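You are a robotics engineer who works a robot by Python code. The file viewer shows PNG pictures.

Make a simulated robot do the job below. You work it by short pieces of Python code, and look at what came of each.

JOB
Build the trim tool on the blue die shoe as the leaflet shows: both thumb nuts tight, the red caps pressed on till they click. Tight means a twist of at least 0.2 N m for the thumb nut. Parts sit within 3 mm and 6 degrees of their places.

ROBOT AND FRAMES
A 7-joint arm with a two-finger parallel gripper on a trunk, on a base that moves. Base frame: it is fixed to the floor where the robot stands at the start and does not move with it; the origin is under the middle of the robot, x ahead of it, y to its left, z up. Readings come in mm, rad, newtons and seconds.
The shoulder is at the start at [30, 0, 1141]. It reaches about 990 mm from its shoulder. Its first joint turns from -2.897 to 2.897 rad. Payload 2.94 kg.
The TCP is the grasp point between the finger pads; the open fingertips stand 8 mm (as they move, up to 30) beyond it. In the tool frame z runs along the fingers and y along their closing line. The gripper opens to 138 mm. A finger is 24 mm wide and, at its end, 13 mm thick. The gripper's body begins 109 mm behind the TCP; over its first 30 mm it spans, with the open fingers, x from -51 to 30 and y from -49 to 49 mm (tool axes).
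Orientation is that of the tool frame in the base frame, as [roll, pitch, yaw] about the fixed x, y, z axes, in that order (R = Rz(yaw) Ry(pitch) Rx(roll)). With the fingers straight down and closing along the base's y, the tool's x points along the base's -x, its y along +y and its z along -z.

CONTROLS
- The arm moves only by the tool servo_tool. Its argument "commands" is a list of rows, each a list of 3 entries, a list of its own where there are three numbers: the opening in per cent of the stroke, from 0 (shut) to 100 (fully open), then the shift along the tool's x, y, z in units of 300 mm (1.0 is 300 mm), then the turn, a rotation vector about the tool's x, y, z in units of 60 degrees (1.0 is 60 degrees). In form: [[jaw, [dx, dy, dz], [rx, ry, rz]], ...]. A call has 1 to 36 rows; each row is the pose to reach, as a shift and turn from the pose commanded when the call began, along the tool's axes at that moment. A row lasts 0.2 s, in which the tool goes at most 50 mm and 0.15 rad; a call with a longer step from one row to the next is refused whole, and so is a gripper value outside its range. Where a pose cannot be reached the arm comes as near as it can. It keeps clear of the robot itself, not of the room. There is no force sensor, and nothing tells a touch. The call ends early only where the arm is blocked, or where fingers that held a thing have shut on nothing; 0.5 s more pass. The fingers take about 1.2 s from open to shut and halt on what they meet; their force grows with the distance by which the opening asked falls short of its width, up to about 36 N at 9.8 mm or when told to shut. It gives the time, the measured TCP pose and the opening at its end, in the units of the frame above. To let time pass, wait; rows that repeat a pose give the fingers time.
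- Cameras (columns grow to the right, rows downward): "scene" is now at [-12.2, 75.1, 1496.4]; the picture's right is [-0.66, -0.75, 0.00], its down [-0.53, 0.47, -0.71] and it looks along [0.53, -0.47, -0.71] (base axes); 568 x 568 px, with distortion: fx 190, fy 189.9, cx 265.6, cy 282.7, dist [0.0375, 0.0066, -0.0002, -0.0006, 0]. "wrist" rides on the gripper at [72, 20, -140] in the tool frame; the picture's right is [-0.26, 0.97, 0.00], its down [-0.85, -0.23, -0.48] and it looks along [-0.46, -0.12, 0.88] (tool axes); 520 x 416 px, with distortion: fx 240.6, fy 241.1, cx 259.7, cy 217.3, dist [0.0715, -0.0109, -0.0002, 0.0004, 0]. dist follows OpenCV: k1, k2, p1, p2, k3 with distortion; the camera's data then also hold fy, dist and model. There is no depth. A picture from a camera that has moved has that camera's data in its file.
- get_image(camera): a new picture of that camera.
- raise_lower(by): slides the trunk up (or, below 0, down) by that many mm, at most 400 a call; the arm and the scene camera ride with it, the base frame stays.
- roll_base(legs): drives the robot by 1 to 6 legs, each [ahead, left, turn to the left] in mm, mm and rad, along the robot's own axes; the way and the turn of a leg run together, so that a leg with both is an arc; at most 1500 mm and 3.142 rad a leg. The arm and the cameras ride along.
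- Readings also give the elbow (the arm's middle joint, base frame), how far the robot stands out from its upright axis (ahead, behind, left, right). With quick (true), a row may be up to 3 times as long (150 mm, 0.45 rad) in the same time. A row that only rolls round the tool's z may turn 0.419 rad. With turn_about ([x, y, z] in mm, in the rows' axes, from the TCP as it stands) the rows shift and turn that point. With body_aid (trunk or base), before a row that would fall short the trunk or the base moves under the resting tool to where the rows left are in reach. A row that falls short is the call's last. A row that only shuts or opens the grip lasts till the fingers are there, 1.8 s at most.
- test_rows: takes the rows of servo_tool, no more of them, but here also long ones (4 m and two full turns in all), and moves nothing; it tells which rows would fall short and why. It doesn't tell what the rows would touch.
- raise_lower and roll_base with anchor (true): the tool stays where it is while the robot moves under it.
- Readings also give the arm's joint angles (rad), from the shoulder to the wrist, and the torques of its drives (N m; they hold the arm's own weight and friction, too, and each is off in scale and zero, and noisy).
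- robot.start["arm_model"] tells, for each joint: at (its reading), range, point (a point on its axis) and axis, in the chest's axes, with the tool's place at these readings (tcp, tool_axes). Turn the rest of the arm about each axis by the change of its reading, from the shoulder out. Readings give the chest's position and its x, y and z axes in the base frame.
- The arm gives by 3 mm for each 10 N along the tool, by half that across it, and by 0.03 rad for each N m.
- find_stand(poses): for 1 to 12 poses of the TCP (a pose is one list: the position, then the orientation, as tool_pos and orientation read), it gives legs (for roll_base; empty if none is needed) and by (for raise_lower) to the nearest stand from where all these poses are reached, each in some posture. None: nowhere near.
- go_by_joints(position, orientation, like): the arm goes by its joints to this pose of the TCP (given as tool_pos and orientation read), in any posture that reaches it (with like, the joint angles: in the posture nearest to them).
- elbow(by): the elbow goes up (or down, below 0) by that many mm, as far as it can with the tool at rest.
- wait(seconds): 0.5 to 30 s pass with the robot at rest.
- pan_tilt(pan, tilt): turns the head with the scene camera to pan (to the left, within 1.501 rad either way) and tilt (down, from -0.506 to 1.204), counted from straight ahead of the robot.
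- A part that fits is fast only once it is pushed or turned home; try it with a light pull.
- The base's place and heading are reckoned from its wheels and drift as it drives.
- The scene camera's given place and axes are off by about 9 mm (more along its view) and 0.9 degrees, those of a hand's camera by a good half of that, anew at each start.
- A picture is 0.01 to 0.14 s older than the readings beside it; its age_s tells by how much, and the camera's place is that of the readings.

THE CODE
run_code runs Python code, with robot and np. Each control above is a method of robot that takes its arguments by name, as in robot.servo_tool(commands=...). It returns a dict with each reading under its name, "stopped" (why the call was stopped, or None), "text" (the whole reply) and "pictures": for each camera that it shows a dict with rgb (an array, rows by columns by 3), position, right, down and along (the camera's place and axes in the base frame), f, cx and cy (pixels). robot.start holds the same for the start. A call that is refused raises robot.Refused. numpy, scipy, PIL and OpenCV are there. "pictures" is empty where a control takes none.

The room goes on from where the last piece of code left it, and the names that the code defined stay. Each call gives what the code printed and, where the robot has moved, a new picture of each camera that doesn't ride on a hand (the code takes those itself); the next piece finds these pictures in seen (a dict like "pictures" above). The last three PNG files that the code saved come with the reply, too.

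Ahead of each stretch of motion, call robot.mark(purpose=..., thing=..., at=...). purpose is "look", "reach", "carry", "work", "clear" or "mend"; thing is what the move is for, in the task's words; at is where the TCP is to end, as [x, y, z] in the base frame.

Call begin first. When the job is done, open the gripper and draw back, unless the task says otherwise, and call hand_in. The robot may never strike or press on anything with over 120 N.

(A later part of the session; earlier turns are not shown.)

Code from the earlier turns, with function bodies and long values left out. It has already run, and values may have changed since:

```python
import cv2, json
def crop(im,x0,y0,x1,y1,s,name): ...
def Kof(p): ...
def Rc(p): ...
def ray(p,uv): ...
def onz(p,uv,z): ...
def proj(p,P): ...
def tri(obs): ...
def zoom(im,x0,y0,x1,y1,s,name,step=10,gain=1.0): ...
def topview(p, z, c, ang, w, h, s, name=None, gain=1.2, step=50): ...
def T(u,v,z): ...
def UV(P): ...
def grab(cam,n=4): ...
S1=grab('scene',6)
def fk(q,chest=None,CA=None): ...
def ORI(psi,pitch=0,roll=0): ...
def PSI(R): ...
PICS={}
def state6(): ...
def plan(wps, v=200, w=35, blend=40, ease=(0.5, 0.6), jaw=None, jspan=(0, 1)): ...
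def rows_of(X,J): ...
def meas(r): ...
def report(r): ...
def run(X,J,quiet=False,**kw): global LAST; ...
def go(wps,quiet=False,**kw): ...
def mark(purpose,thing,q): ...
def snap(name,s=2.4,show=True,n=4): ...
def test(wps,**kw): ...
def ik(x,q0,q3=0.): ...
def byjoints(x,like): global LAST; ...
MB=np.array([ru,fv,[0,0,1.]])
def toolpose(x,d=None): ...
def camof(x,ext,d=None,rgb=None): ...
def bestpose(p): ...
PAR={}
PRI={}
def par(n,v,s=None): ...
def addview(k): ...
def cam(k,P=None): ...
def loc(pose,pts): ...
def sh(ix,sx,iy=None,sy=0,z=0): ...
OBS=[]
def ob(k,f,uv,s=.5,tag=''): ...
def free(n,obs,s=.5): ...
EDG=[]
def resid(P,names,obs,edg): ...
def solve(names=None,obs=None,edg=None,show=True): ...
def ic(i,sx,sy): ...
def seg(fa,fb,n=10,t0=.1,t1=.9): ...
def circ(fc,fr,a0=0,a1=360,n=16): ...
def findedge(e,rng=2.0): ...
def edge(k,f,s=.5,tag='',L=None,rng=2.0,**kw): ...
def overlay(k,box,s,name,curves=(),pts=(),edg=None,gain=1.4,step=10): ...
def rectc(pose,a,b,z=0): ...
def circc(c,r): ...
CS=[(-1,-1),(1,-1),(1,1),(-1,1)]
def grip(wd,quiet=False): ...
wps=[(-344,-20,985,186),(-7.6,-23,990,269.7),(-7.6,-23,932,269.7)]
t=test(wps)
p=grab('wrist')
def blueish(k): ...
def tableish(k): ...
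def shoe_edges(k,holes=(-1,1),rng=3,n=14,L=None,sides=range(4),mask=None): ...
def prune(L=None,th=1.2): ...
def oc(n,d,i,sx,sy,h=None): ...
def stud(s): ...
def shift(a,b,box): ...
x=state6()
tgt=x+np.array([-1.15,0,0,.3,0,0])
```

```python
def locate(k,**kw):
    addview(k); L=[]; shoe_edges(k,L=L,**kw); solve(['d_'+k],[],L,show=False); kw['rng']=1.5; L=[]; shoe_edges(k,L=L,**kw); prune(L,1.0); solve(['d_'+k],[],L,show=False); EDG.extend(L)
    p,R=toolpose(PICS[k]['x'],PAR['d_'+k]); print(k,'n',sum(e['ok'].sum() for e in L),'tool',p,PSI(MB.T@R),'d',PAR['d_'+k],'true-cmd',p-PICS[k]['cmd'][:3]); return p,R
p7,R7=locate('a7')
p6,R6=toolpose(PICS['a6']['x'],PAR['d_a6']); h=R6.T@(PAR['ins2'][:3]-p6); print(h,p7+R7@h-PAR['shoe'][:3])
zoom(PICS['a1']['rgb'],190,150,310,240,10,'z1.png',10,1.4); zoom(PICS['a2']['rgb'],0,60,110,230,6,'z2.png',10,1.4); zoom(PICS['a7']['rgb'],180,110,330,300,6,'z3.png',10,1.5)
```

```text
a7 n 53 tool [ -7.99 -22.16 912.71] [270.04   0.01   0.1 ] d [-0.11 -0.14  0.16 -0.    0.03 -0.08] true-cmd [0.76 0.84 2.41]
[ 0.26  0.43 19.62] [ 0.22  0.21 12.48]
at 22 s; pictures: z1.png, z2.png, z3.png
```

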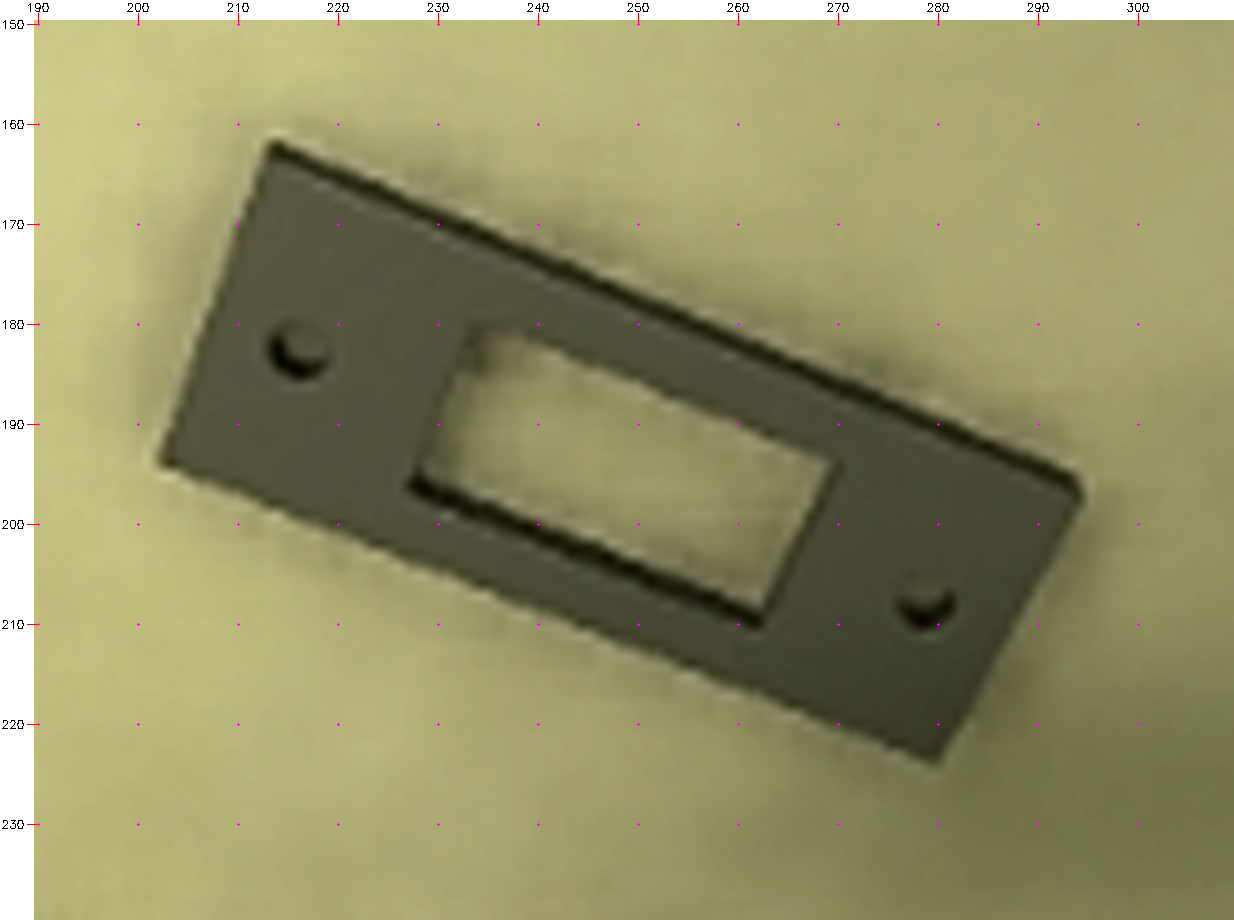

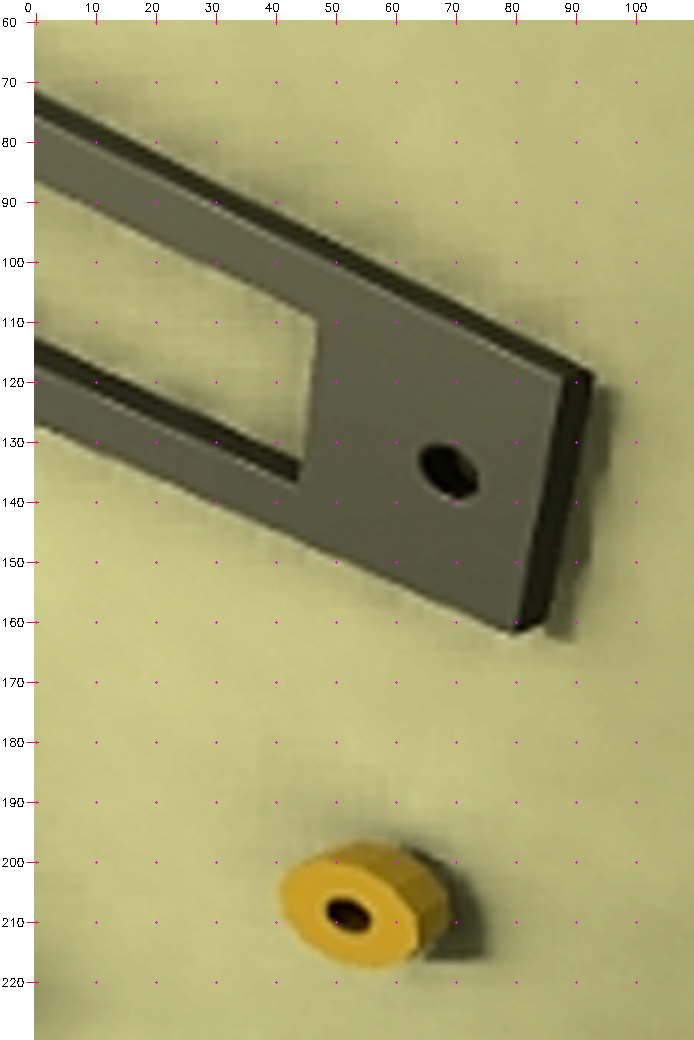

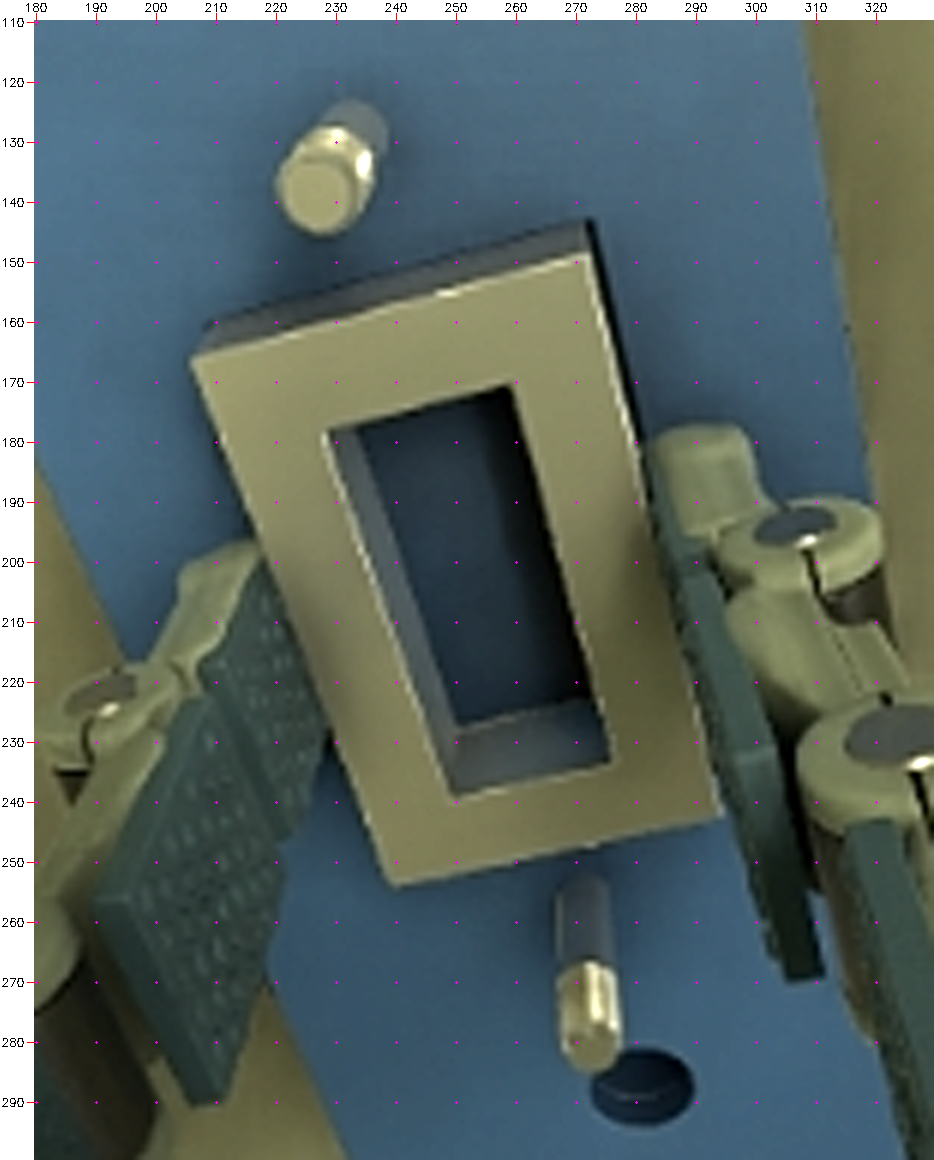

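```python
par('strip',[256,-58,868,-29]); par('tdim',[70,27,31,15,54,5]); par('th',[8])
def hc(n,s,z=None): return lambda P: loc(P[n],[s*P['tdim'][4],0,0 if z is None else -P[z][0]])
ob('a1',oc('strip','tdim',0,1,1),(201.8,194.2),.6);ob('a1',oc('strip','tdim',0,-1,1),(280,224.2),.6);ob('a1',oc('strip','tdim',0,-1,-1),(294.8,197.5),.6);ob('a1',oc('strip','tdim',0,1,-1,'th'),(213.2,161.3),.6)
ob('a1',hc('strip',1),(216,182.4),.6);ob('a1',hc('strip',-1),(278.8,207.8),.6);ob('a2',hc('strip',-1),(68.8,134.8),.6)
ob('a2',oc('strip','tdim',0,-1,1),(79.5,162.2),.6);ob('a2',oc('strip','tdim',0,-1,-1),(87.8,119.5),.6);ob('a2',oc('strip','tdim',0,-1,-1,'th'),(93.3,118.5),.6)
ob('a2',oc('strip','tdim',2,-1,-1),(47.2,109.3),.6);ob('a2',oc('strip','tdim',2,-1,1),(43.8,137.2),.6);ob('a1',oc('strip','tdim',2,-1,1),(262.4,210.8),.6);ob('a1',oc('strip','tdim',2,1,1),(226.8,196.7),.6)
solve(['strip','tdim','th'],OBS[-14:],[])
s=PAR['strip']; gs=(s[0],s[1],891,270+s[3])
test([(-8,-23,985,268),(120,-10,985,255),(gs[0],gs[1],975,gs[3]),gs],blend=[25,80,40]); print(ik(gs,LAST['joint angles']))
```

```text
rms 0.246
  strip [255.95 -57.09 868.79 -28.61] +- [0.39 0.34 0.69 0.27]
  tdim [68.98 26.86 31.39 16.09 54.04  5.  ] +- [   0.34    0.37    0.44    0.43    0.47 1000.  ]
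  th [9.62] +- [1.25]
13 every row is in reach 
(array([ 0.5 ,  0.25,  0.  ,  2.55, -0.  ,  0.34, -1.57]), np.float64(1.9142673552026087e-10))
at 22 s; pictures: scene
```

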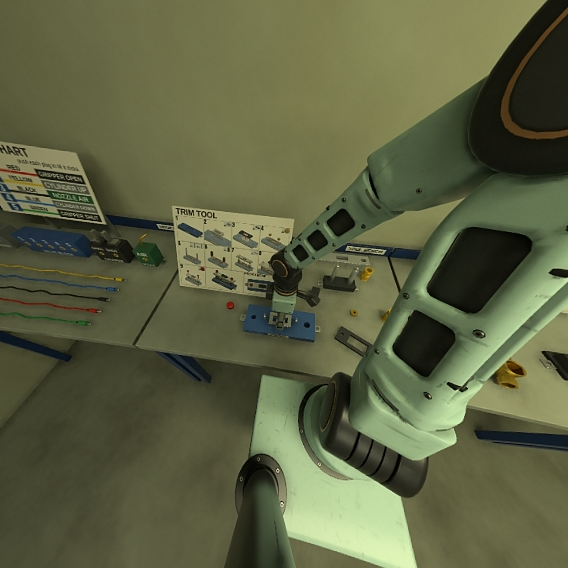

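```python
x=state6()
wps=[(x[0],x[1],968,269),(120,-20,968,255),(gs[0],gs[1],960,gs[3]),(gs[0],gs[1],922,gs[3])]
t=test(wps,blend=[22,80,30])
if 'every' in t['text']:
    mark('clear','die insert',(x[0],x[1],968)); grip(58,quiet=True)
    mark('reach','stripper plate',gs)
    go(wps,blend=[22,80,30],jaw=70,jspan=(.2,.6)); snap('b1',3);
```

```text
12 every row is in reach 
t 25.9 stopped None jaw 69.7 
 cmd  [255.95 -57.09 922.   241.39   0.     0.  ] 
 meas [256.7  -58.26 920.9  241.59   0.11   0.15] 
 fk   [256.16 -55.88 920.8  241.61   0.04   0.22] 
 q [0.96, 0.164, 0.482, 2.541, -0.171, 0.457, -1.41] tau [-0.28, -12.11, 1.12, -3.8, -0.03, 0.05, 0.1] 
 chest [70.7, -359.5, 1141.1] elbow [ 190.09 -228.94 1494.  ]
at 26 s; pictures: scene, w_b1.png
```

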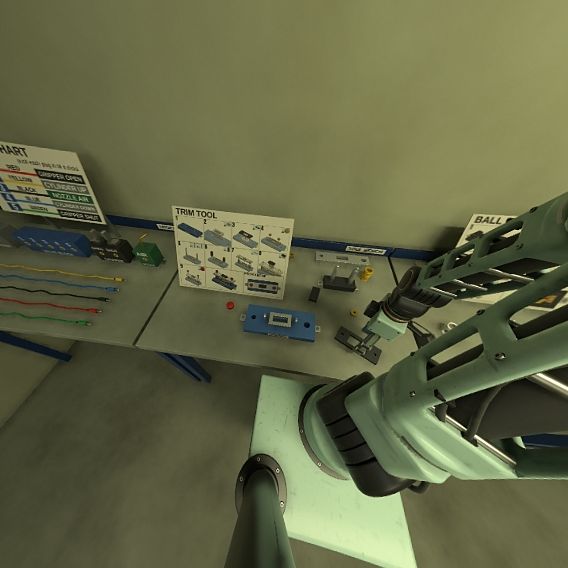

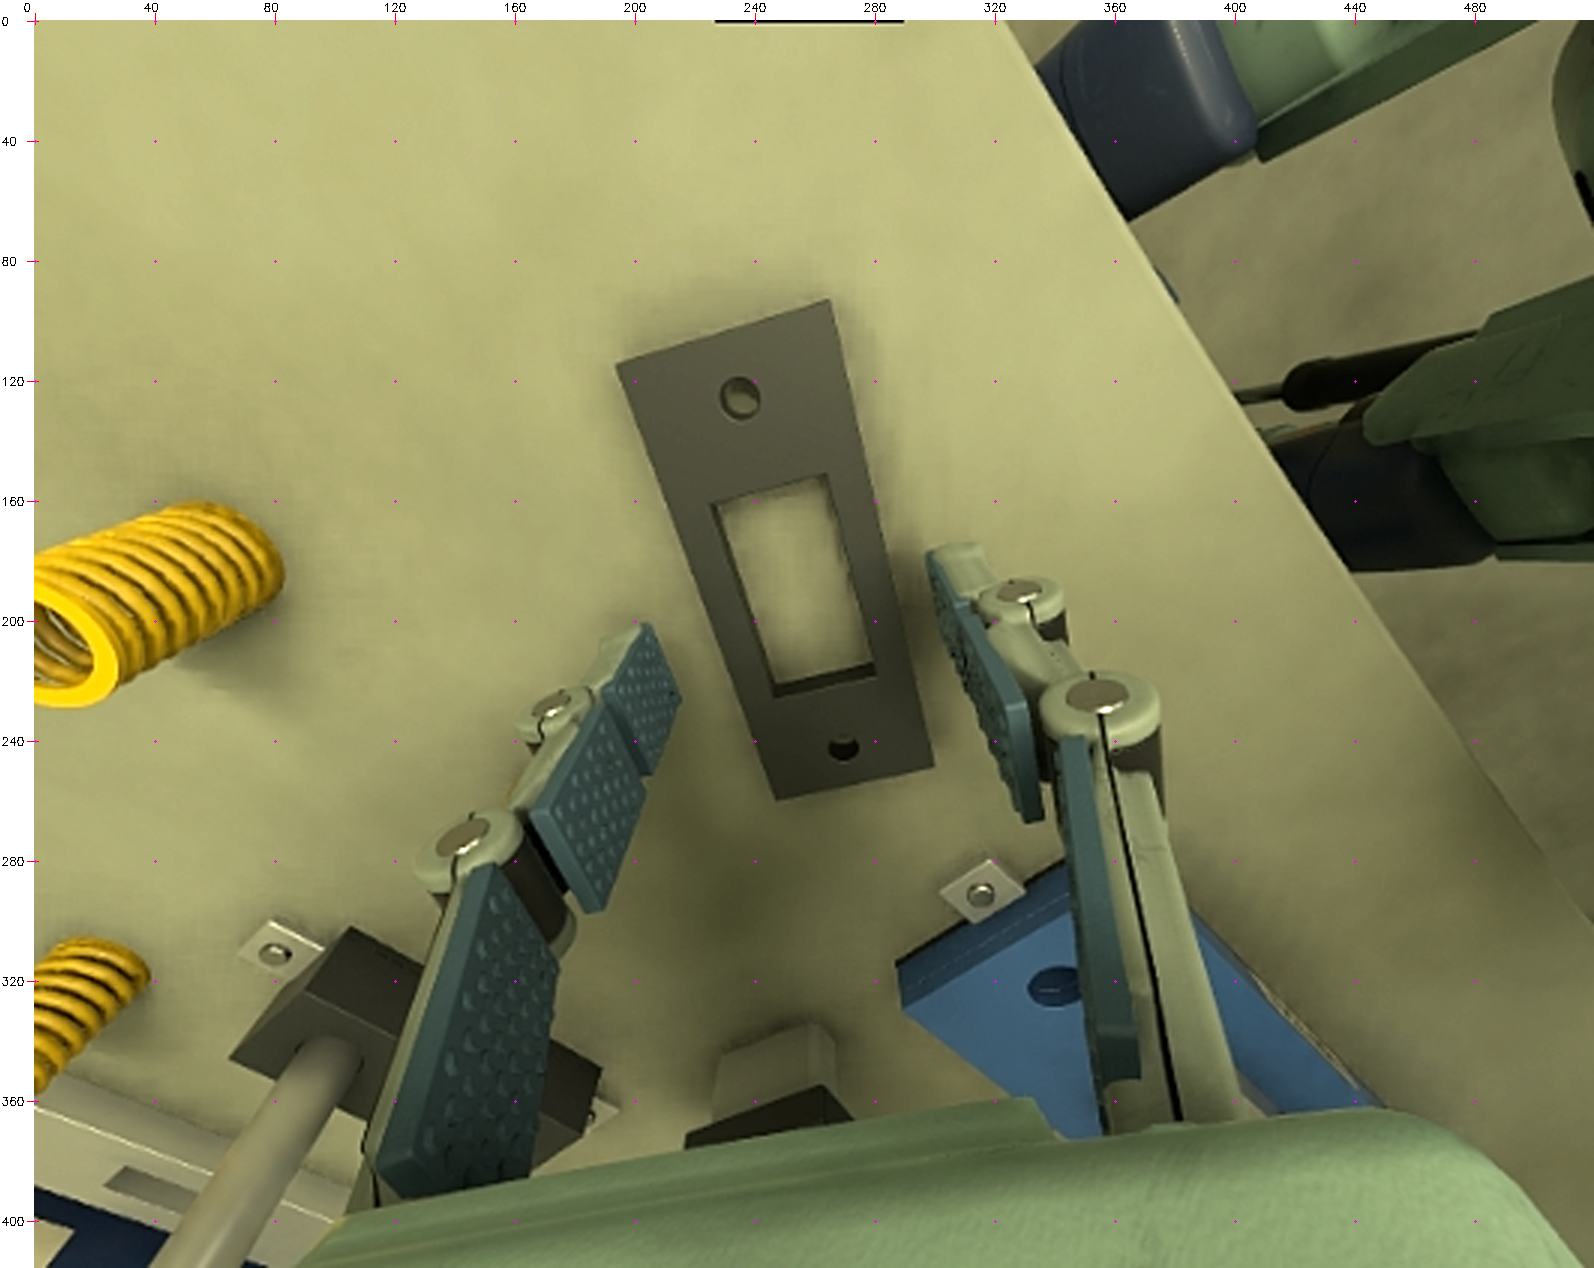

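```python
addview('b1')
ob('b1',sh(0,1,1,1),(288.8,328.8),.7);ob('b1',lambda P:P['scrR'],(315.5,291.8),.7)
for j in range(4): edge('b1',seg(oc('strip','tdim',0,*CS[j]),oc('strip','tdim',0,*CS[(j+1)%4])),tag='strip',rng=3)
edge('a1',seg(oc('strip','tdim',0,1,1),oc('strip','tdim',0,-1,1)));edge('a2',seg(oc('strip','tdim',0,1,1),oc('strip','tdim',0,-1,1)))
edge('a1',seg(oc('strip','tdim',0,1,-1,'th'),oc('strip','tdim',0,-1,-1,'th')));edge('a2',seg(oc('strip','tdim',0,1,-1,'th'),oc('strip','tdim',0,-1,-1,'th')))
edge('b1',seg(oc('strip','tdim',2,-1,-1,'th'),oc('strip','tdim',2,-1,1,'th')),rng=3);edge('b1',seg(oc('strip','tdim',2,1,-1),oc('strip','tdim',2,1,1)),rng=3)
par('fing70',[34.85,27],[.5,10])
for sx,sy,uv in [(1,1,(296.7,177.5)),(1,-1,(204.6,200.6)),(-1,-1,(215.4,226))]:
    ob('T:b1',lambda P,sx=sx,sy=sy:np.array([sx*P['fing'][2],sy*P['fing70'][0],P['fing70'][1]]),uv,.8,'fing')
solve(show=False);prune();solve(show=['ext','shoe','sdim','sh_h','strip','tdim','th','d_b1','fing70','fing80','fing'])
print(toolpose(PICS['b1']['x'],PAR['d_b1'])[0]-state6()[:3],PICS['b1']['x'])
```

```text
rms 0.362
  ext [ 2.09  5.03  0.99 -0.02 -0.07 -0.05] +- [0.45 0.36 1.03 0.09 0.07 0.06]
  shoe [ -7.86 -22.66 880.6   -0.17] +- [0.33 0.33 1.11 0.07]
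  sdim [122.07  49.92  38.83  23.79  94.17  54.08] +- [0.19 0.1  0.12 0.12 0.15 0.33]
  fing [69.19  7.32 11.65] +- [0.42 1.14 0.22]
  sh_h [21.66] +- [0.38]
  fing80 [40.22 26.51] +- [0.39 1.45]
  strip [255.95 -56.77 868.55 -28.6 ] +- [0.39 0.45 1.21 0.13]
  tdim [69.18 27.1  30.71 16.06 53.89  5.  ] +- [   0.2     0.11    0.15    0.43    0.47 1000.  ]
  th [8.47] +- [0.46]
  d_b1 [ 0.04 -0.02  0.13  0.01  0.02 -0.01] +- [0.37 0.33 0.39 0.08 0.08 0.07]
  fing70 [35.15 27.58] +- [0.35 1.46]
[ 0.48 -0.35 -0.75] [256.39 -57.42 921.12 241.61   0.06   0.15]
at 26 s; pictures: none, as the robot has not moved
```

```python
g=(255.6,-56.6,891.3,241.3)
go([g],v=80,jaw=64,quiet=True); r=grip(41); snap('b2',show=False)
wps=[(g[0],g[1],975,243),(120,-20,975,256),(-8.4,-23.2,975,269.8),(-8.4,-23.2,950,269.8)]
t=test(wps,blend=[50,80,20])
if 51<r['gripper_width']<56 and 'every' in t['text']:
    mark('carry','stripper plate',(-8,-23,924))
    go(wps,blend=[50,80,20]); snap('b3',3);
```

```text
t 28.0 stopped None jaw 53.9 
 cmd  [255.6 -56.6 891.3 241.3   0.    0. ] 
 meas [255.29 -56.46 889.2  241.42   0.06   0.15] 
 fk   [255.33 -55.63 890.58 241.43  -0.03   0.09] 
 q [0.873, 0.271, 0.401, 2.552, -0.309, 0.353, -1.271] tau [-0.22, -13.8, 1.3, -3.32, -0.05, 0.03, 0.13] 
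 chest [70.7, -359.5, 1141.1] elbow [ 214.99 -203.02 1479.4 ]
12 every row is in reach 
t 31.4 stopped None jaw 53.9 
 cmd  [ -8.4 -23.2 950.  269.8   0.    0. ] 
 meas [ -8.27 -21.94 949.7  269.55   0.23  -0.21] 
 fk   [ -7.18 -23.4  948.71 269.51   0.15  -0.19] 
 q [0.098, 0.154, 0.585, 2.424, -0.145, 0.595, -0.965] tau [0.85, -14.25, 1.43, -5.41, 0.14, 0.19, 0.04] 
 chest [69.7, -360.3, 1140.6] elbow [ 117.09 -209.85 1492.9 ]
at 31 s; pictures: scene, w_b3.png
```

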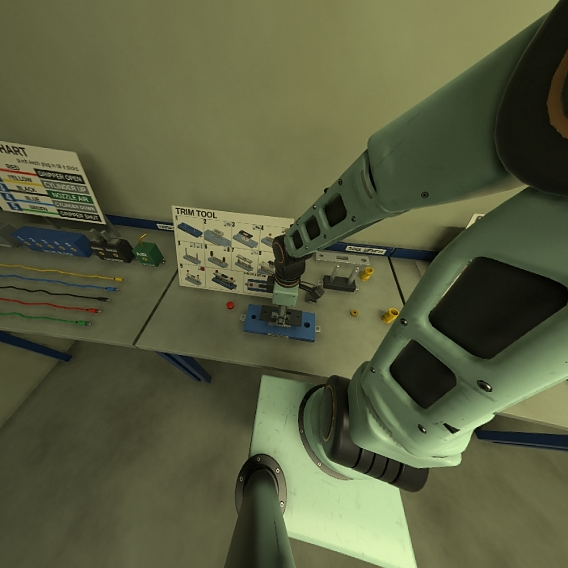

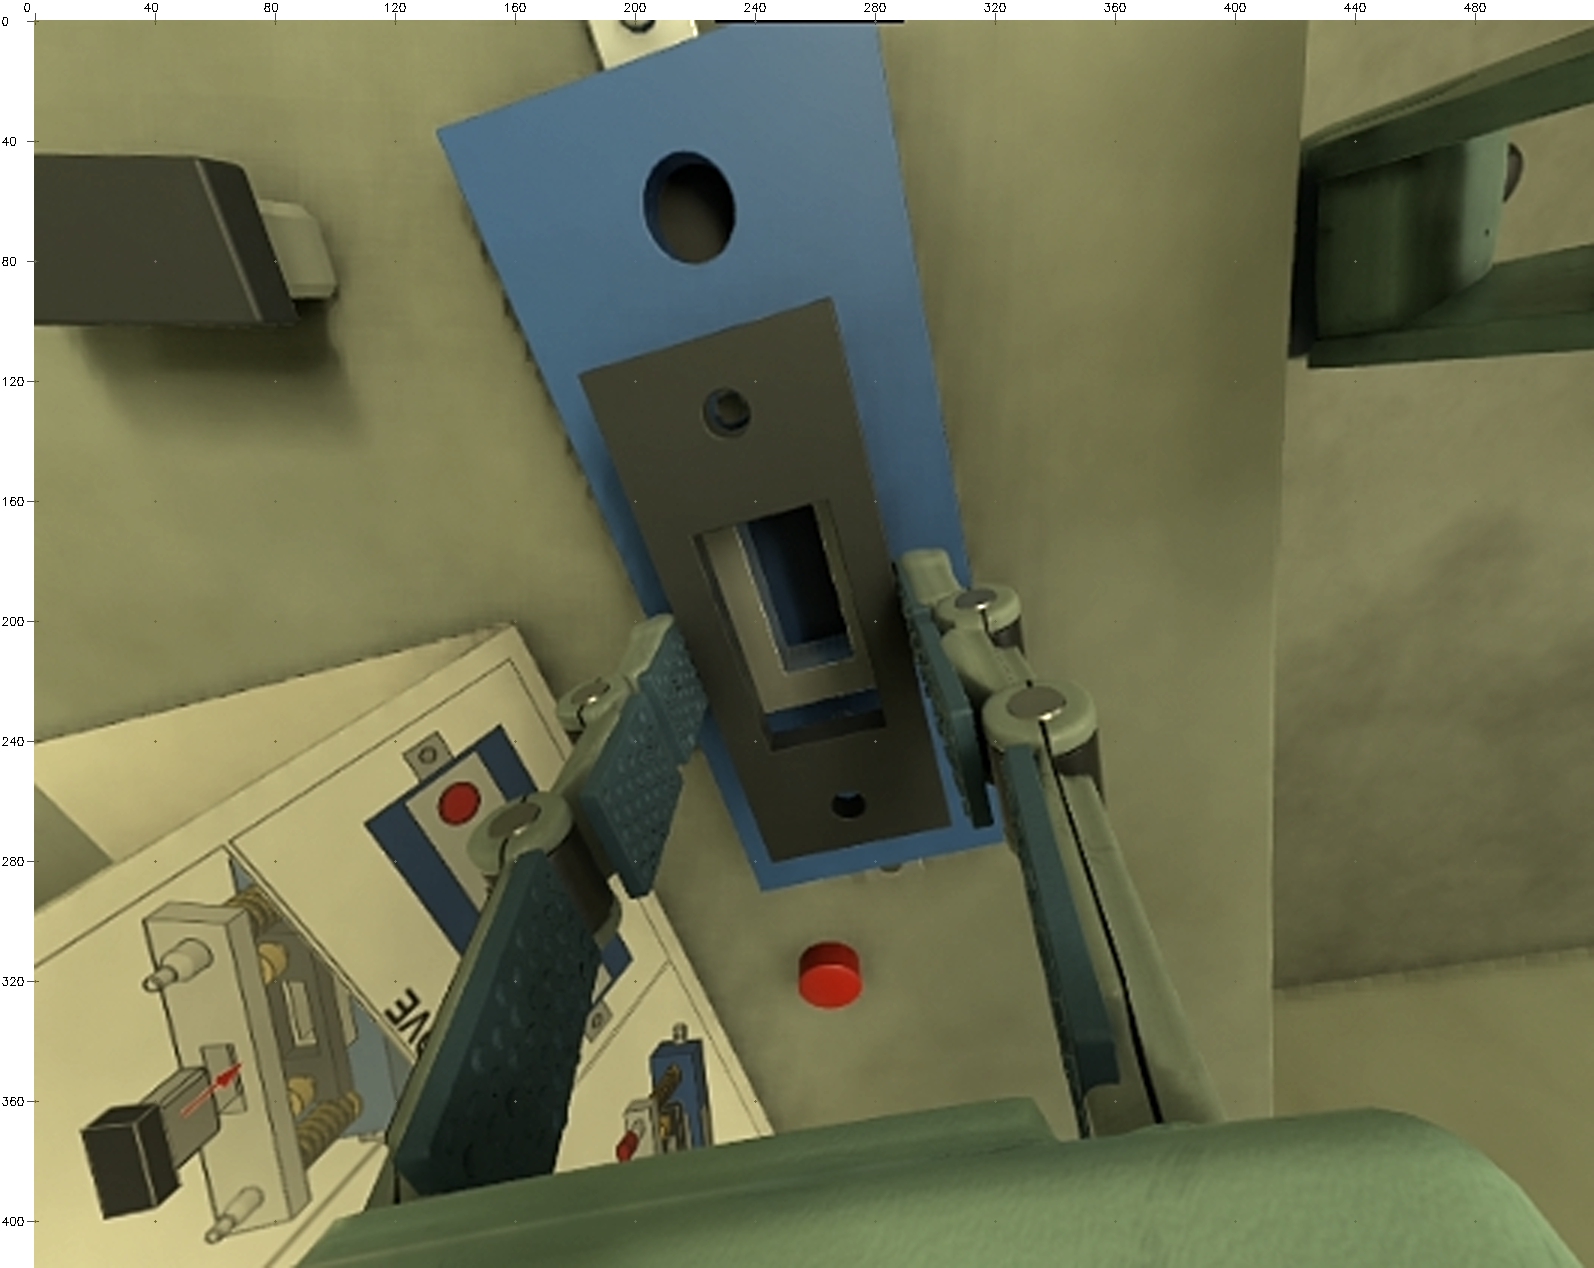

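```python
old=PICS['b3']; p=snap('b3',show=False); print(old['spread'],old['position'],p['position'],shift(old['rgb'],p['rgb'],(120,10,320,90)))
locate('b3')
par('strip2',[-8,-23,927.5,-0.3,0,0],[1e3,1e3,1e3,1e3,.3,1]); PAR['tdim'][0]=69.1
for it in range(2):
    L=[]
    for j in range(4): edge('b3',seg(oc('strip2','tdim',0,*CS[j]),oc('strip2','tdim',0,*CS[(j+1)%4]),14),L=L,rng=3-1.5*it,mask=lambda x,y:not(170<y<245))
    for s in (-1,1): edge('b3',circ(hc('strip2',s),lambda P:P['tdim'][5]),L=L,rng=1.5)
    solve(['strip2'],[],L,show=False);prune(L,.8);solve(['strip2'],[],L,show=bool(it))
print(PAR['strip2'][:4]-PAR['shoe'])
overlay('b3',(160,80,330,300),5,'z1.png',[rectc(PAR['strip2'],*PAR['tdim'][:2])]+[circc(hc('strip2',s)(PAR),5) for s in (-1,1)],pts=[stud(1)(PAR)],edg=L,gain=1.8)
```

```text
[0. 0. 0.] [ 358.4 -372.2 1089.5] [ 358.4 -372.2 1089.5] (array([0., 0.], dtype=float32), 0.9998339799175355)
b3 n 36 tool [ -7.58 -22.68 949.37] [269.55   0.15  -0.16] d [ 0.23 -0.15  0.02 -0.   -0.02  0.  ] true-cmd [ 0.82  0.52 -0.63]
rms 0.484
  strip2 [ -7.11 -22.87 926.26  -0.4   -0.01   0.5 ] +- [0.07 0.1  0.39 0.1  0.27 0.32]
[ 0.75 -0.21 45.65 -0.24]
at 31 s; pictures: z1.png
```

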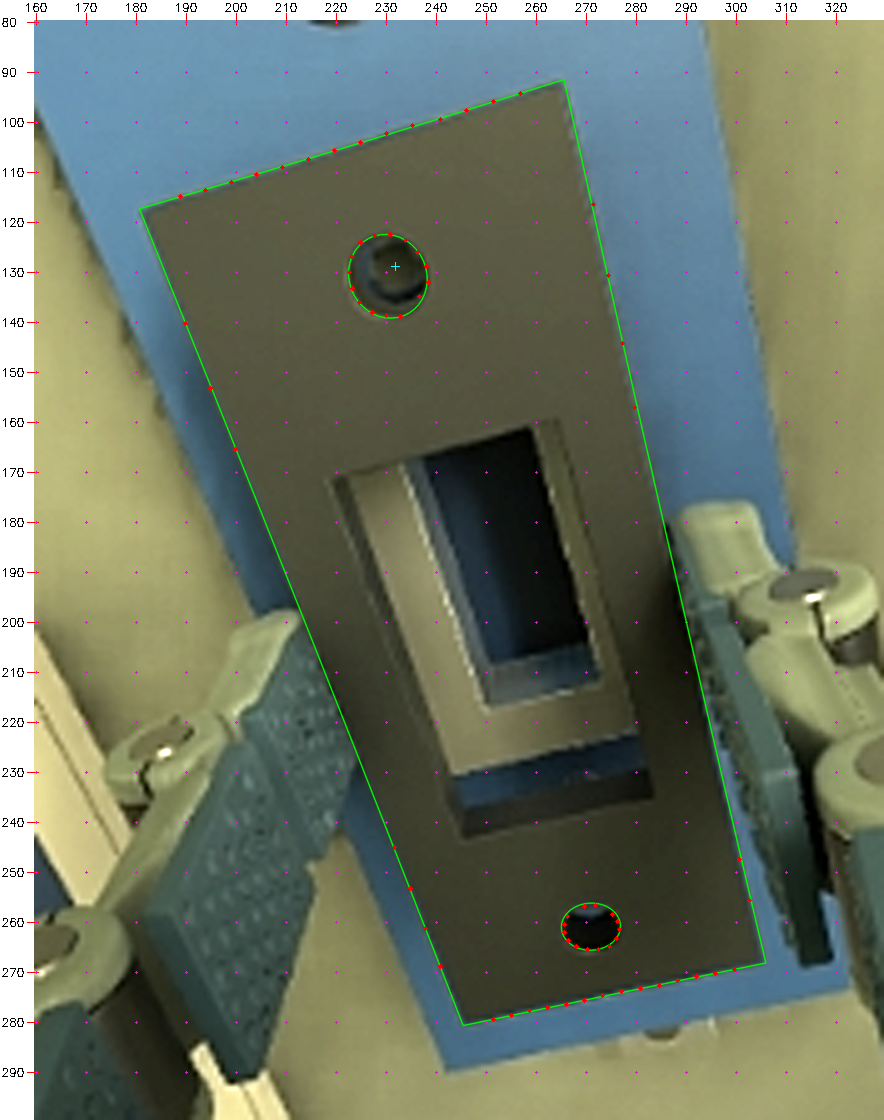

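```python
x=state6(); tgt=x+np.array([-.7,.2,0,.24,0,0])
go([(*tgt[:2],947.5,tgt[3]),(*tgt[:2],923.6,tgt[3])],v=25,blend=1); snap('b4',3); locate('b4');
```

```text
t 33.4 stopped None jaw 53.9 
 cmd  [ -9.1  -23.   923.6  270.04   0.     0.  ] 
 meas [ -8.77 -22.38 925.4  270.01   0.11   0.03] 
 fk   [ -7.21 -23.25 924.6  269.97   0.01  -0.04] 
 q [0.051, 0.23, 0.546, 2.44, -0.241, 0.517, -0.881] tau [-0.13, -13.78, 1.3, -3.98, -0.04, 0.02, 0.15] 
 chest [69.3, -360.2, 1140.7] elbow [ 115.77 -181.76 1481.8 ]
b4 n 41 tool [ -8.38 -22.25 925.34] [270.02   0.05   0.02] d [-0.12  0.48 -0.08  0.01 -0.01  0.  ] true-cmd [0.72 0.75 1.74]
at 33 s; pictures: scene, w_b4.png
```

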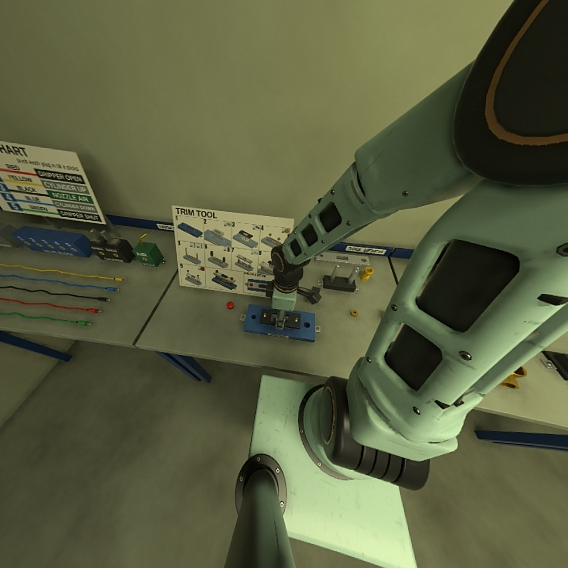

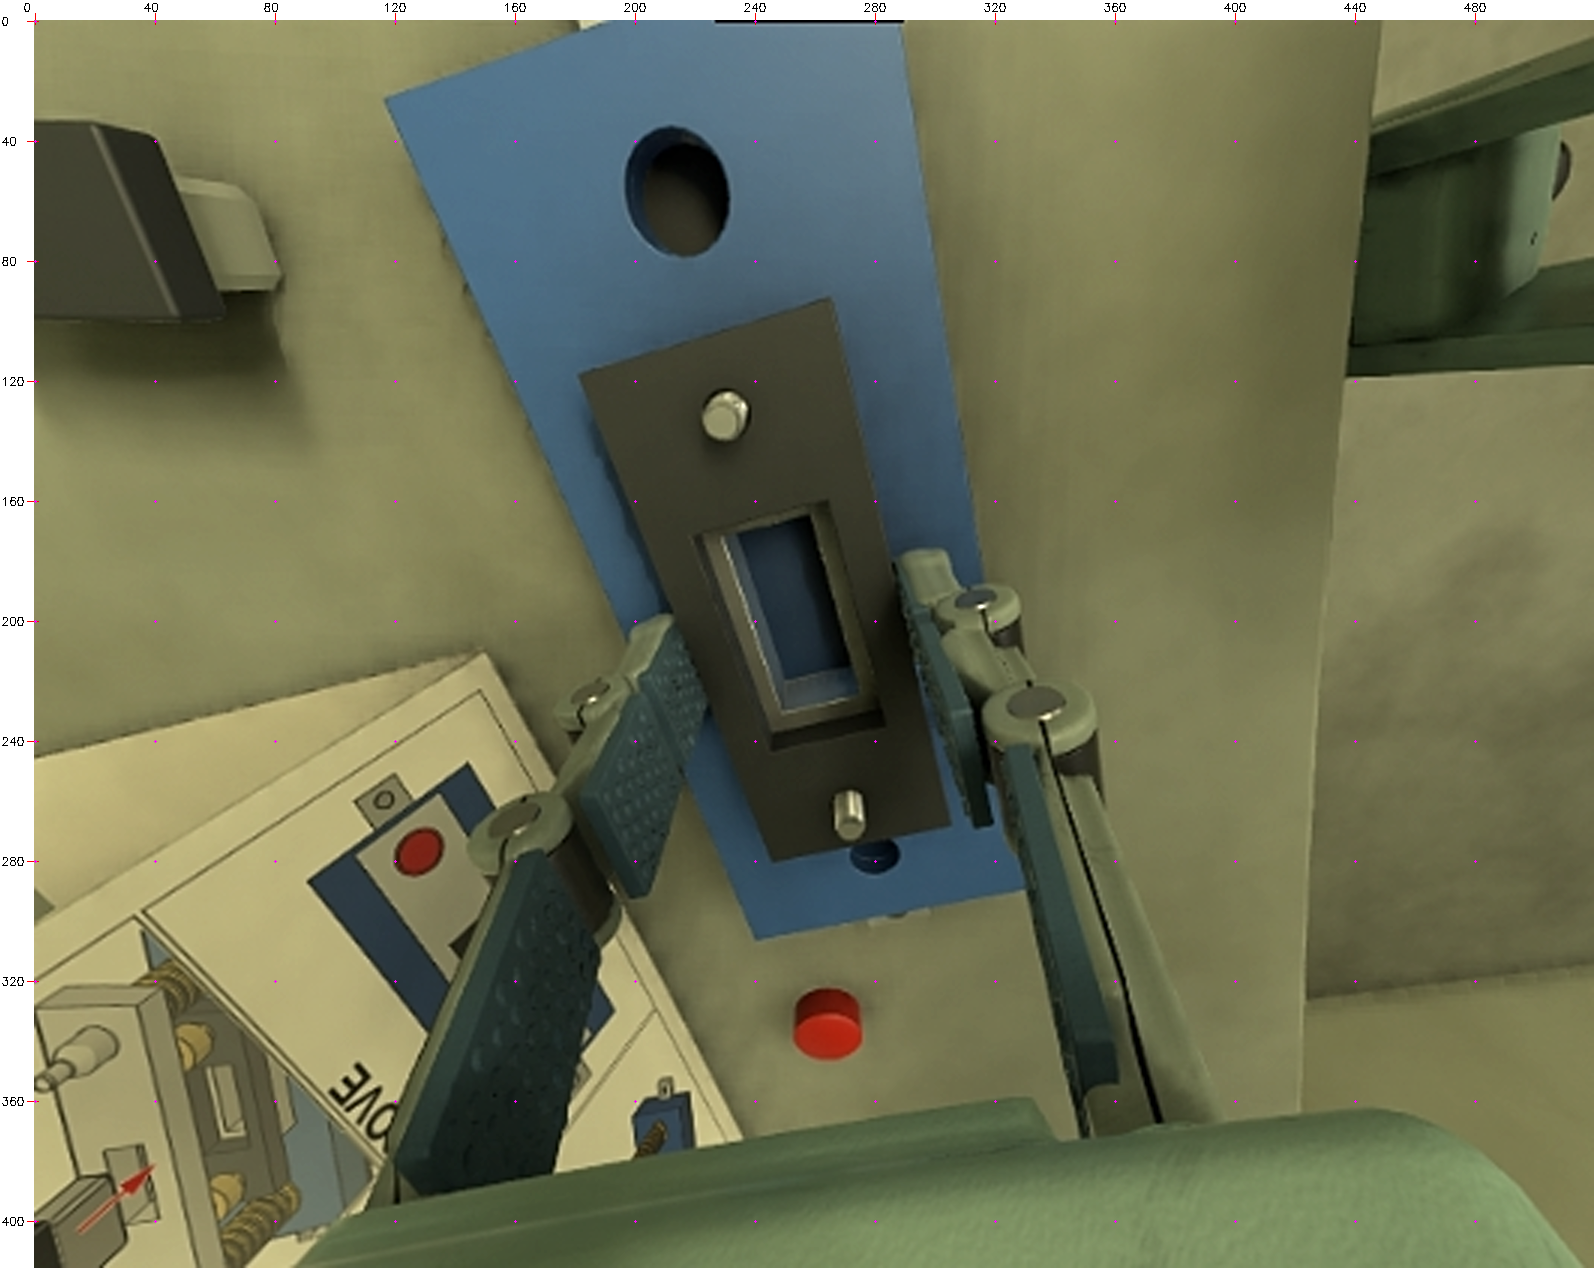

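```python
zoom(PICS['a1']['rgb'],165,240,365,375,7,'z1.png',10,1.3); zoom(PICS['W1']['rgb'],305,240,420,360,8,'z2.png',10,1.4); zoom(PICS['b1']['rgb'],0,280,290,416,5,'z3.png',10,1.4)
```

```text
at 33 s; pictures: z1.png, z2.png, z3.png
```

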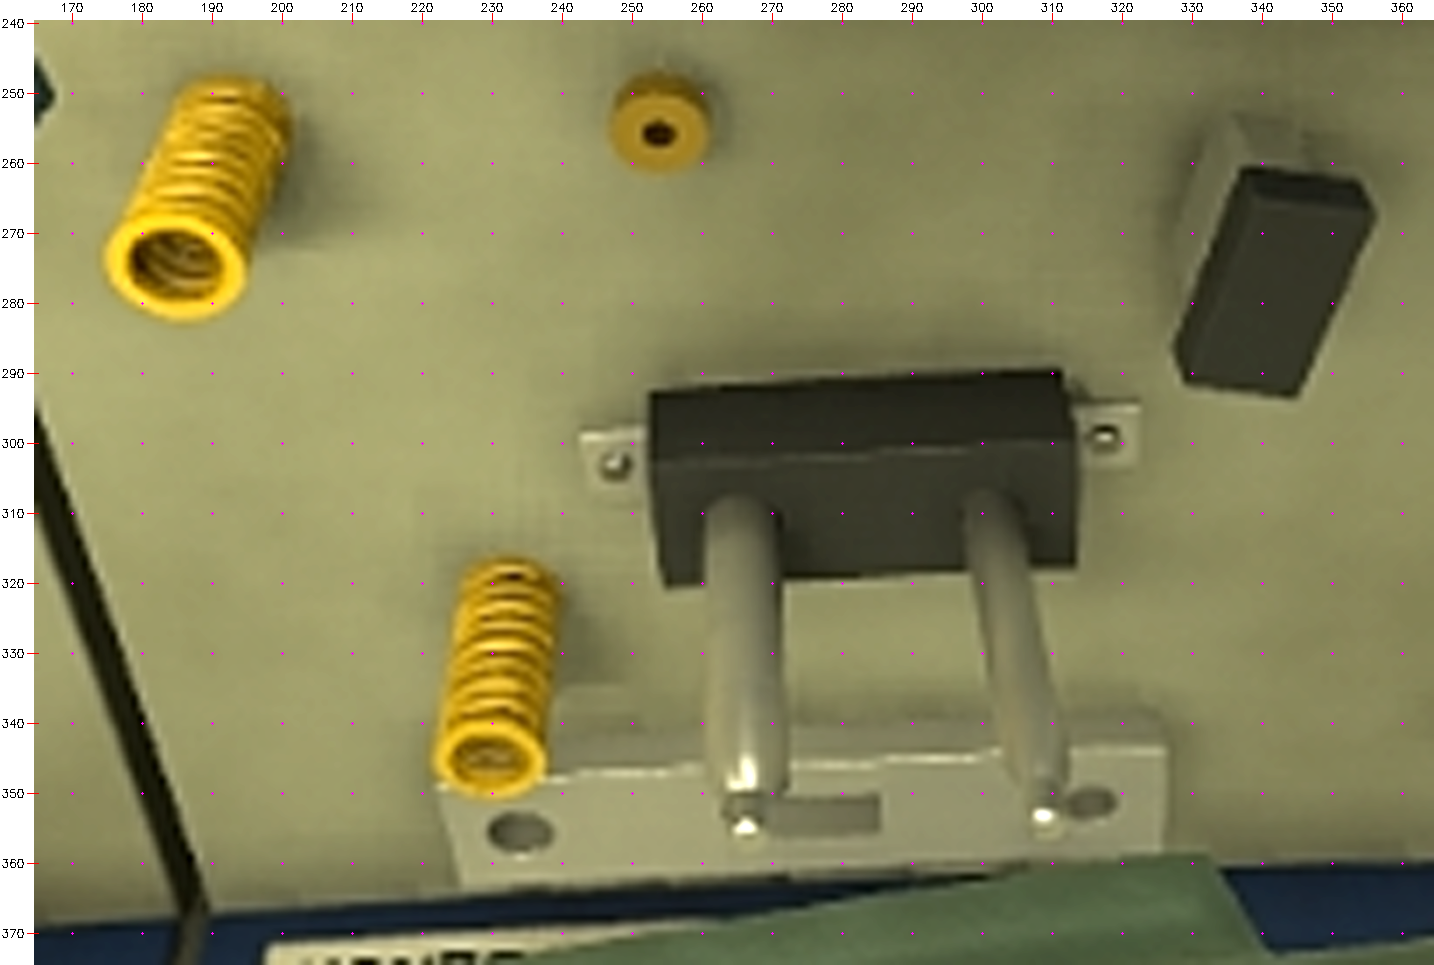

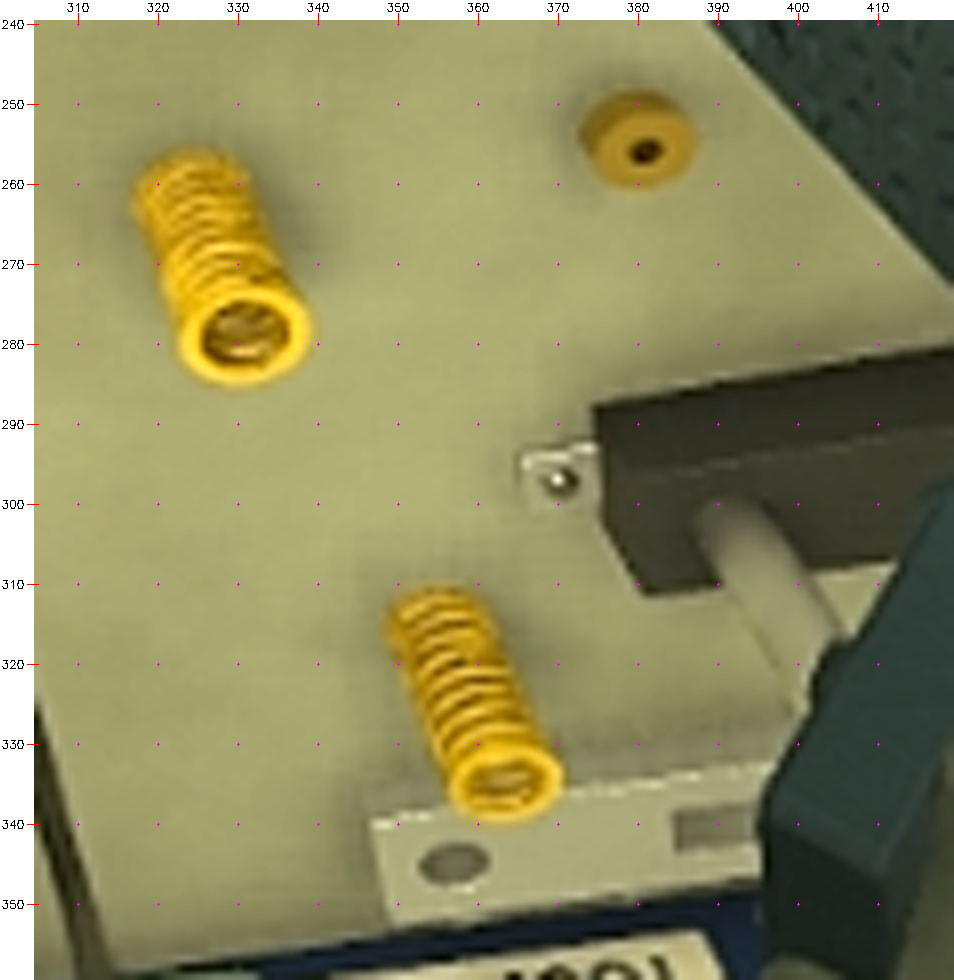

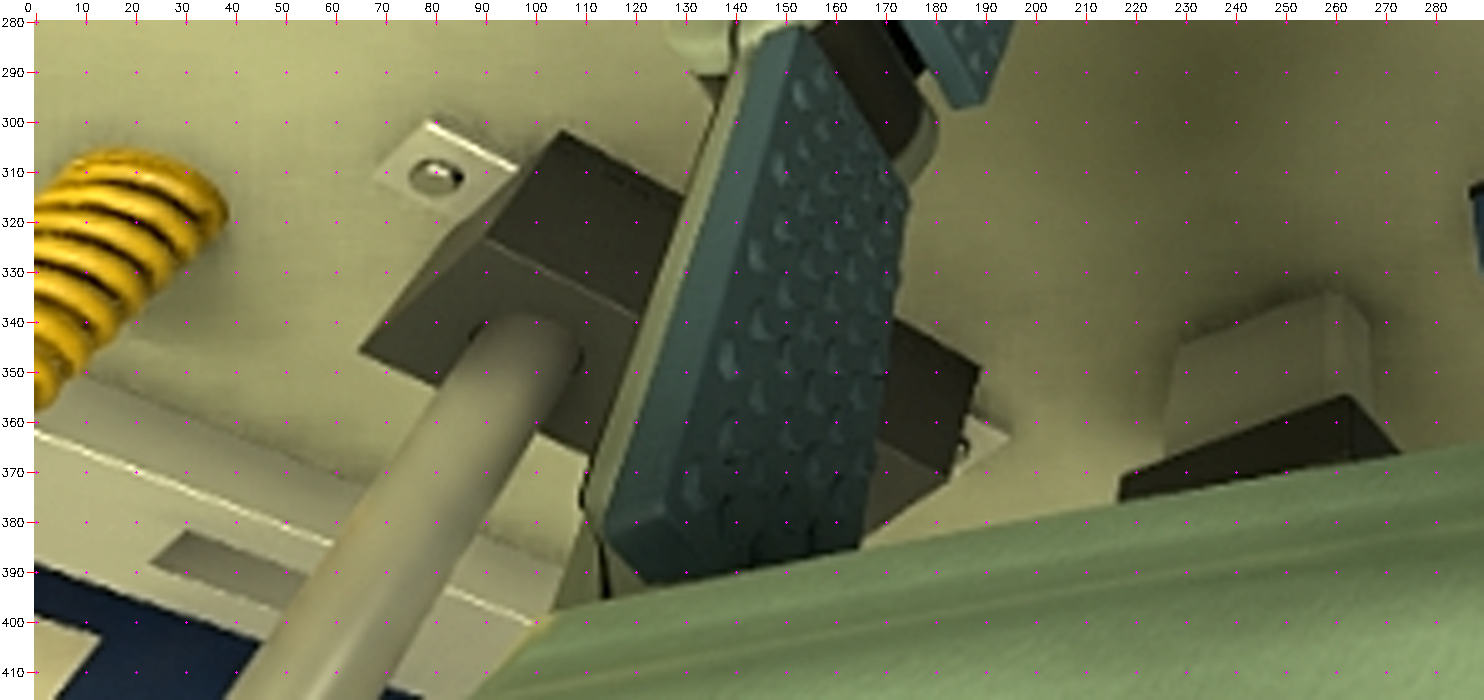

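```python
def tr(*o): X,e=tri([(cam(k),uv) for k,uv in o]); return X,e
for n,o in {'springA':[('a1',(184.8,274.5)),('W1',(330.8,278.7))],'springB':[('a1',(229.7,345.5)),('W1',(363.4,334.8))],'nut1':[('a1',(253.8,255.8)),('W1',(381,255.8)),('a2',(52,208.8))],
 'rackBR':[('a1',(254.6,320.8)),('W1',(380.8,311.6)),('b1',(64.3,345.7))],'rackFR':[('a1',(252.5,303)),('b1',(90,323.3))],'rackFRbot':[('a1',(252.3,292.8)),('b1',(105,301.4)),('W1',(374.2,287.8))],'rackFLbot':[('a1',(311.5,289.3)),('b1',(189,349))],
 'tpR':[('a1',(234,355.6)),('W1',(357,344.9))],'tpL':[('a1',(315.5,351.4)),('a2',(177.8,346))],'punchFL':[('a1',(356.6,266.5)),('a2',(185.7,229)),('b3',(75.5,101))],'punchBL':[('a1',(345,293.6)),('a2',(180.6,267.8))],
 'leafBackR':[('a1',(386.3,323.5)),('W1',(506,300.6))]}.items(): print(n,*tr(*o))
c=cam('a1')
b1=onz(c,(265.7,311),889);b2=onz(c,(301.3,309.2),889);print(b1,b2)
for z in (970,980,990,1000): print(z,onz(c,(266.3,355.5),z),onz(c,(309,354),z))
print('back rail',onz(c,(370,359.5),859.5),onz(cam('a2'),(250,358),859.5),[onz(cam('a2'),(10,394),z) for z in (900,920)])
# leaflet plane
A=PAR['leafBR'];Bq=PAR['lf1'];print(A,Bq,PAR['lf2'])
X,e=tr(('a2',(269,286.5)),('a3',(68,187.6)));print(X,e)
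X2,e=tr(('a2',(493,373)),('a3',(272,266)));print(X2,e)
d=X2-A; nrm=np.array([0,d[2],-d[1]]);nrm/=np.linalg.norm(nrm); print('lean',np.degrees(np.arctan2(d[1],d[2])))
def onleaf(c,uv): o,dd=ray(c,uv); return o+dd*((A-o)@nrm)/(dd@nrm)
print(onleaf(cam('a3'),(35.5,385)),onleaf(cam('a3'),(18,415)),onleaf(cam('a3'),(407.5,142.5)))
def benchcam(p): return dict(p,position=UV(p['position']),right=MB@p['right'],down=MB@p['down'],along=MB@p['along'])
SB=benchcam(S1); print([onleaf(SB,uv) for uv in [(293.8,218.3),(171.5,205),(282.5,299.3),(290,227.5)]])
```

```text
springA [372.88  56.01 913.78] [0.28, 0.28]
springB [324.71 242.19 914.89] [0.48, 0.48]
nut1 [258.97  58.39 873.9 ] [0.25, 0.4, 0.15]
rackBR [272.55 210.3  887.59] [0.43, 0.65, 0.34]
rackFR [271.75 161.87 886.89] [0.17, 0.17]
rackFRbot [272.88 162.06 859.73] [0.43, 0.18, 0.26]
rackFLbot [152.39 163.05 859.23] [0.02, 0.02]
tpR [333.69 339.38 873.7 ] [0.14, 0.14]
tpL [145.63 338.27 873.57] [0.13, 0.13]
punchFL [ 87.09  72.24 903.39] [0.24, 0.9, 1.13]
punchBL [101.88 131.96 903.72] [0.15, 0.15]
leafBackR [ -3.91 264.74 864.61] [0.51, 0.51]
[247.56 183.21 889.  ] [177.65 183.52 889.  ]
970 [248.76 193.39 970.  ] [177.41 194.26 970.  ]
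980 [247.72 177.59 980.  ] [179.17 178.42 980.  ]
990 [246.67 161.78 990.  ] [180.94 162.58 990.  ]
1000 [ 245.62  145.98 1000.  ] [ 182.71  146.74 1000.  ]
back rail [ 13.73 396.64 859.5 ] [ 15.15 397.82 859.5 ] [array([444.76, 416.79, 900.  ]), array([410.06, 378.24, 920.  ])]
[ -5.72  76.98 863.76] [-45.    99.96 903.19] [-134.8    99.63  903.37]
[-15.65 124.34 946.16] [0.24, 0.24]
[-226.56  163.75 1013.95] [0.33, 0.33]
lean 30.016617065657396
[ -14.05  212.5  1098.34] [  -5.62  222.95 1116.43] [-425.26   77.68  864.99]
[array([ -10.15,  225.24, 1120.38]), array([-423.59,  228.45, 1125.95]), array([-14.56,  76.67, 863.23]), array([ -18.73,  210.54, 1094.95])]
at 33 s; pictures: none, as the robot has not moved
```

```python
x=state6()
wps=[(x[0],x[1],962,271),(258.5,58,965,333),(258.5,58,918,333)]
t=test(wps+[(258.5,58,892,333)],blend=[18,45])
if 'every' in t['text']:
    mark('clear','stripper plate',(x[0],x[1],962)); grip(65,quiet=True)
    mark('reach','thumb nut',(259,58,892))
    go(wps,blend=[18,45],jaw=42,jspan=(.25,.8),w=40); snap('c1',3);
```

```text
Traceback (most recent call last):
  File "code33", line 4, in <module>
    t=test(wps+[(258.5,58,892,333)],blend=[18,45])
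  File "code11", line 3, in test
    X,J=plan(wps,**kw); k=int(np.ceil(len(X)/36)); idx=list(range(len(X)-1,-1,-k))[::-1]
        ~~~~^^^^^^^^^^
  File "code10", line 17, in plan
    a,b,c=Q[i-1],Q[i],Q[i+1]; bl=blend[i-1] if hasattr(blend,'__len__') else blend
                                 ~~~~~^^^^^
IndexError: list index out of range
at 33 s; pictures: none, as the robot has not moved
```

```python
t=test(wps+[(258.5,58,892,333)],blend=[18,45,1])
if 'every' in t['text']:
    mark('clear','stripper plate',(x[0],x[1],962)); grip(65,quiet=True)
    mark('reach','thumb nut',(259,58,892))
    go(wps,blend=[18,45],jaw=42,jspan=(.25,.8),w=40); snap('c1',3);
```

```text
14 every row is in reach 
t 36.8 stopped None jaw 42.1 
 cmd  [258.5  58.  918.  333.    0.    0. ] 
 meas [258.93  58.17 917.2  332.92   0.17  -0.21] 
 fk   [259.6   58.   916.88 332.98   0.15  -0.16] 
 q [0.696, 0.389, 0.387, 2.206, -0.264, 0.592, -2.789] tau [-0.29, -18.93, 1.59, -4.33, -0.08, -0.02, 0.1] 
 chest [69.3, -360.2, 1140.6] elbow [ 220.28 -159.63 1461.3 ]
at 37 s; pictures: scene, w_c1.png
```

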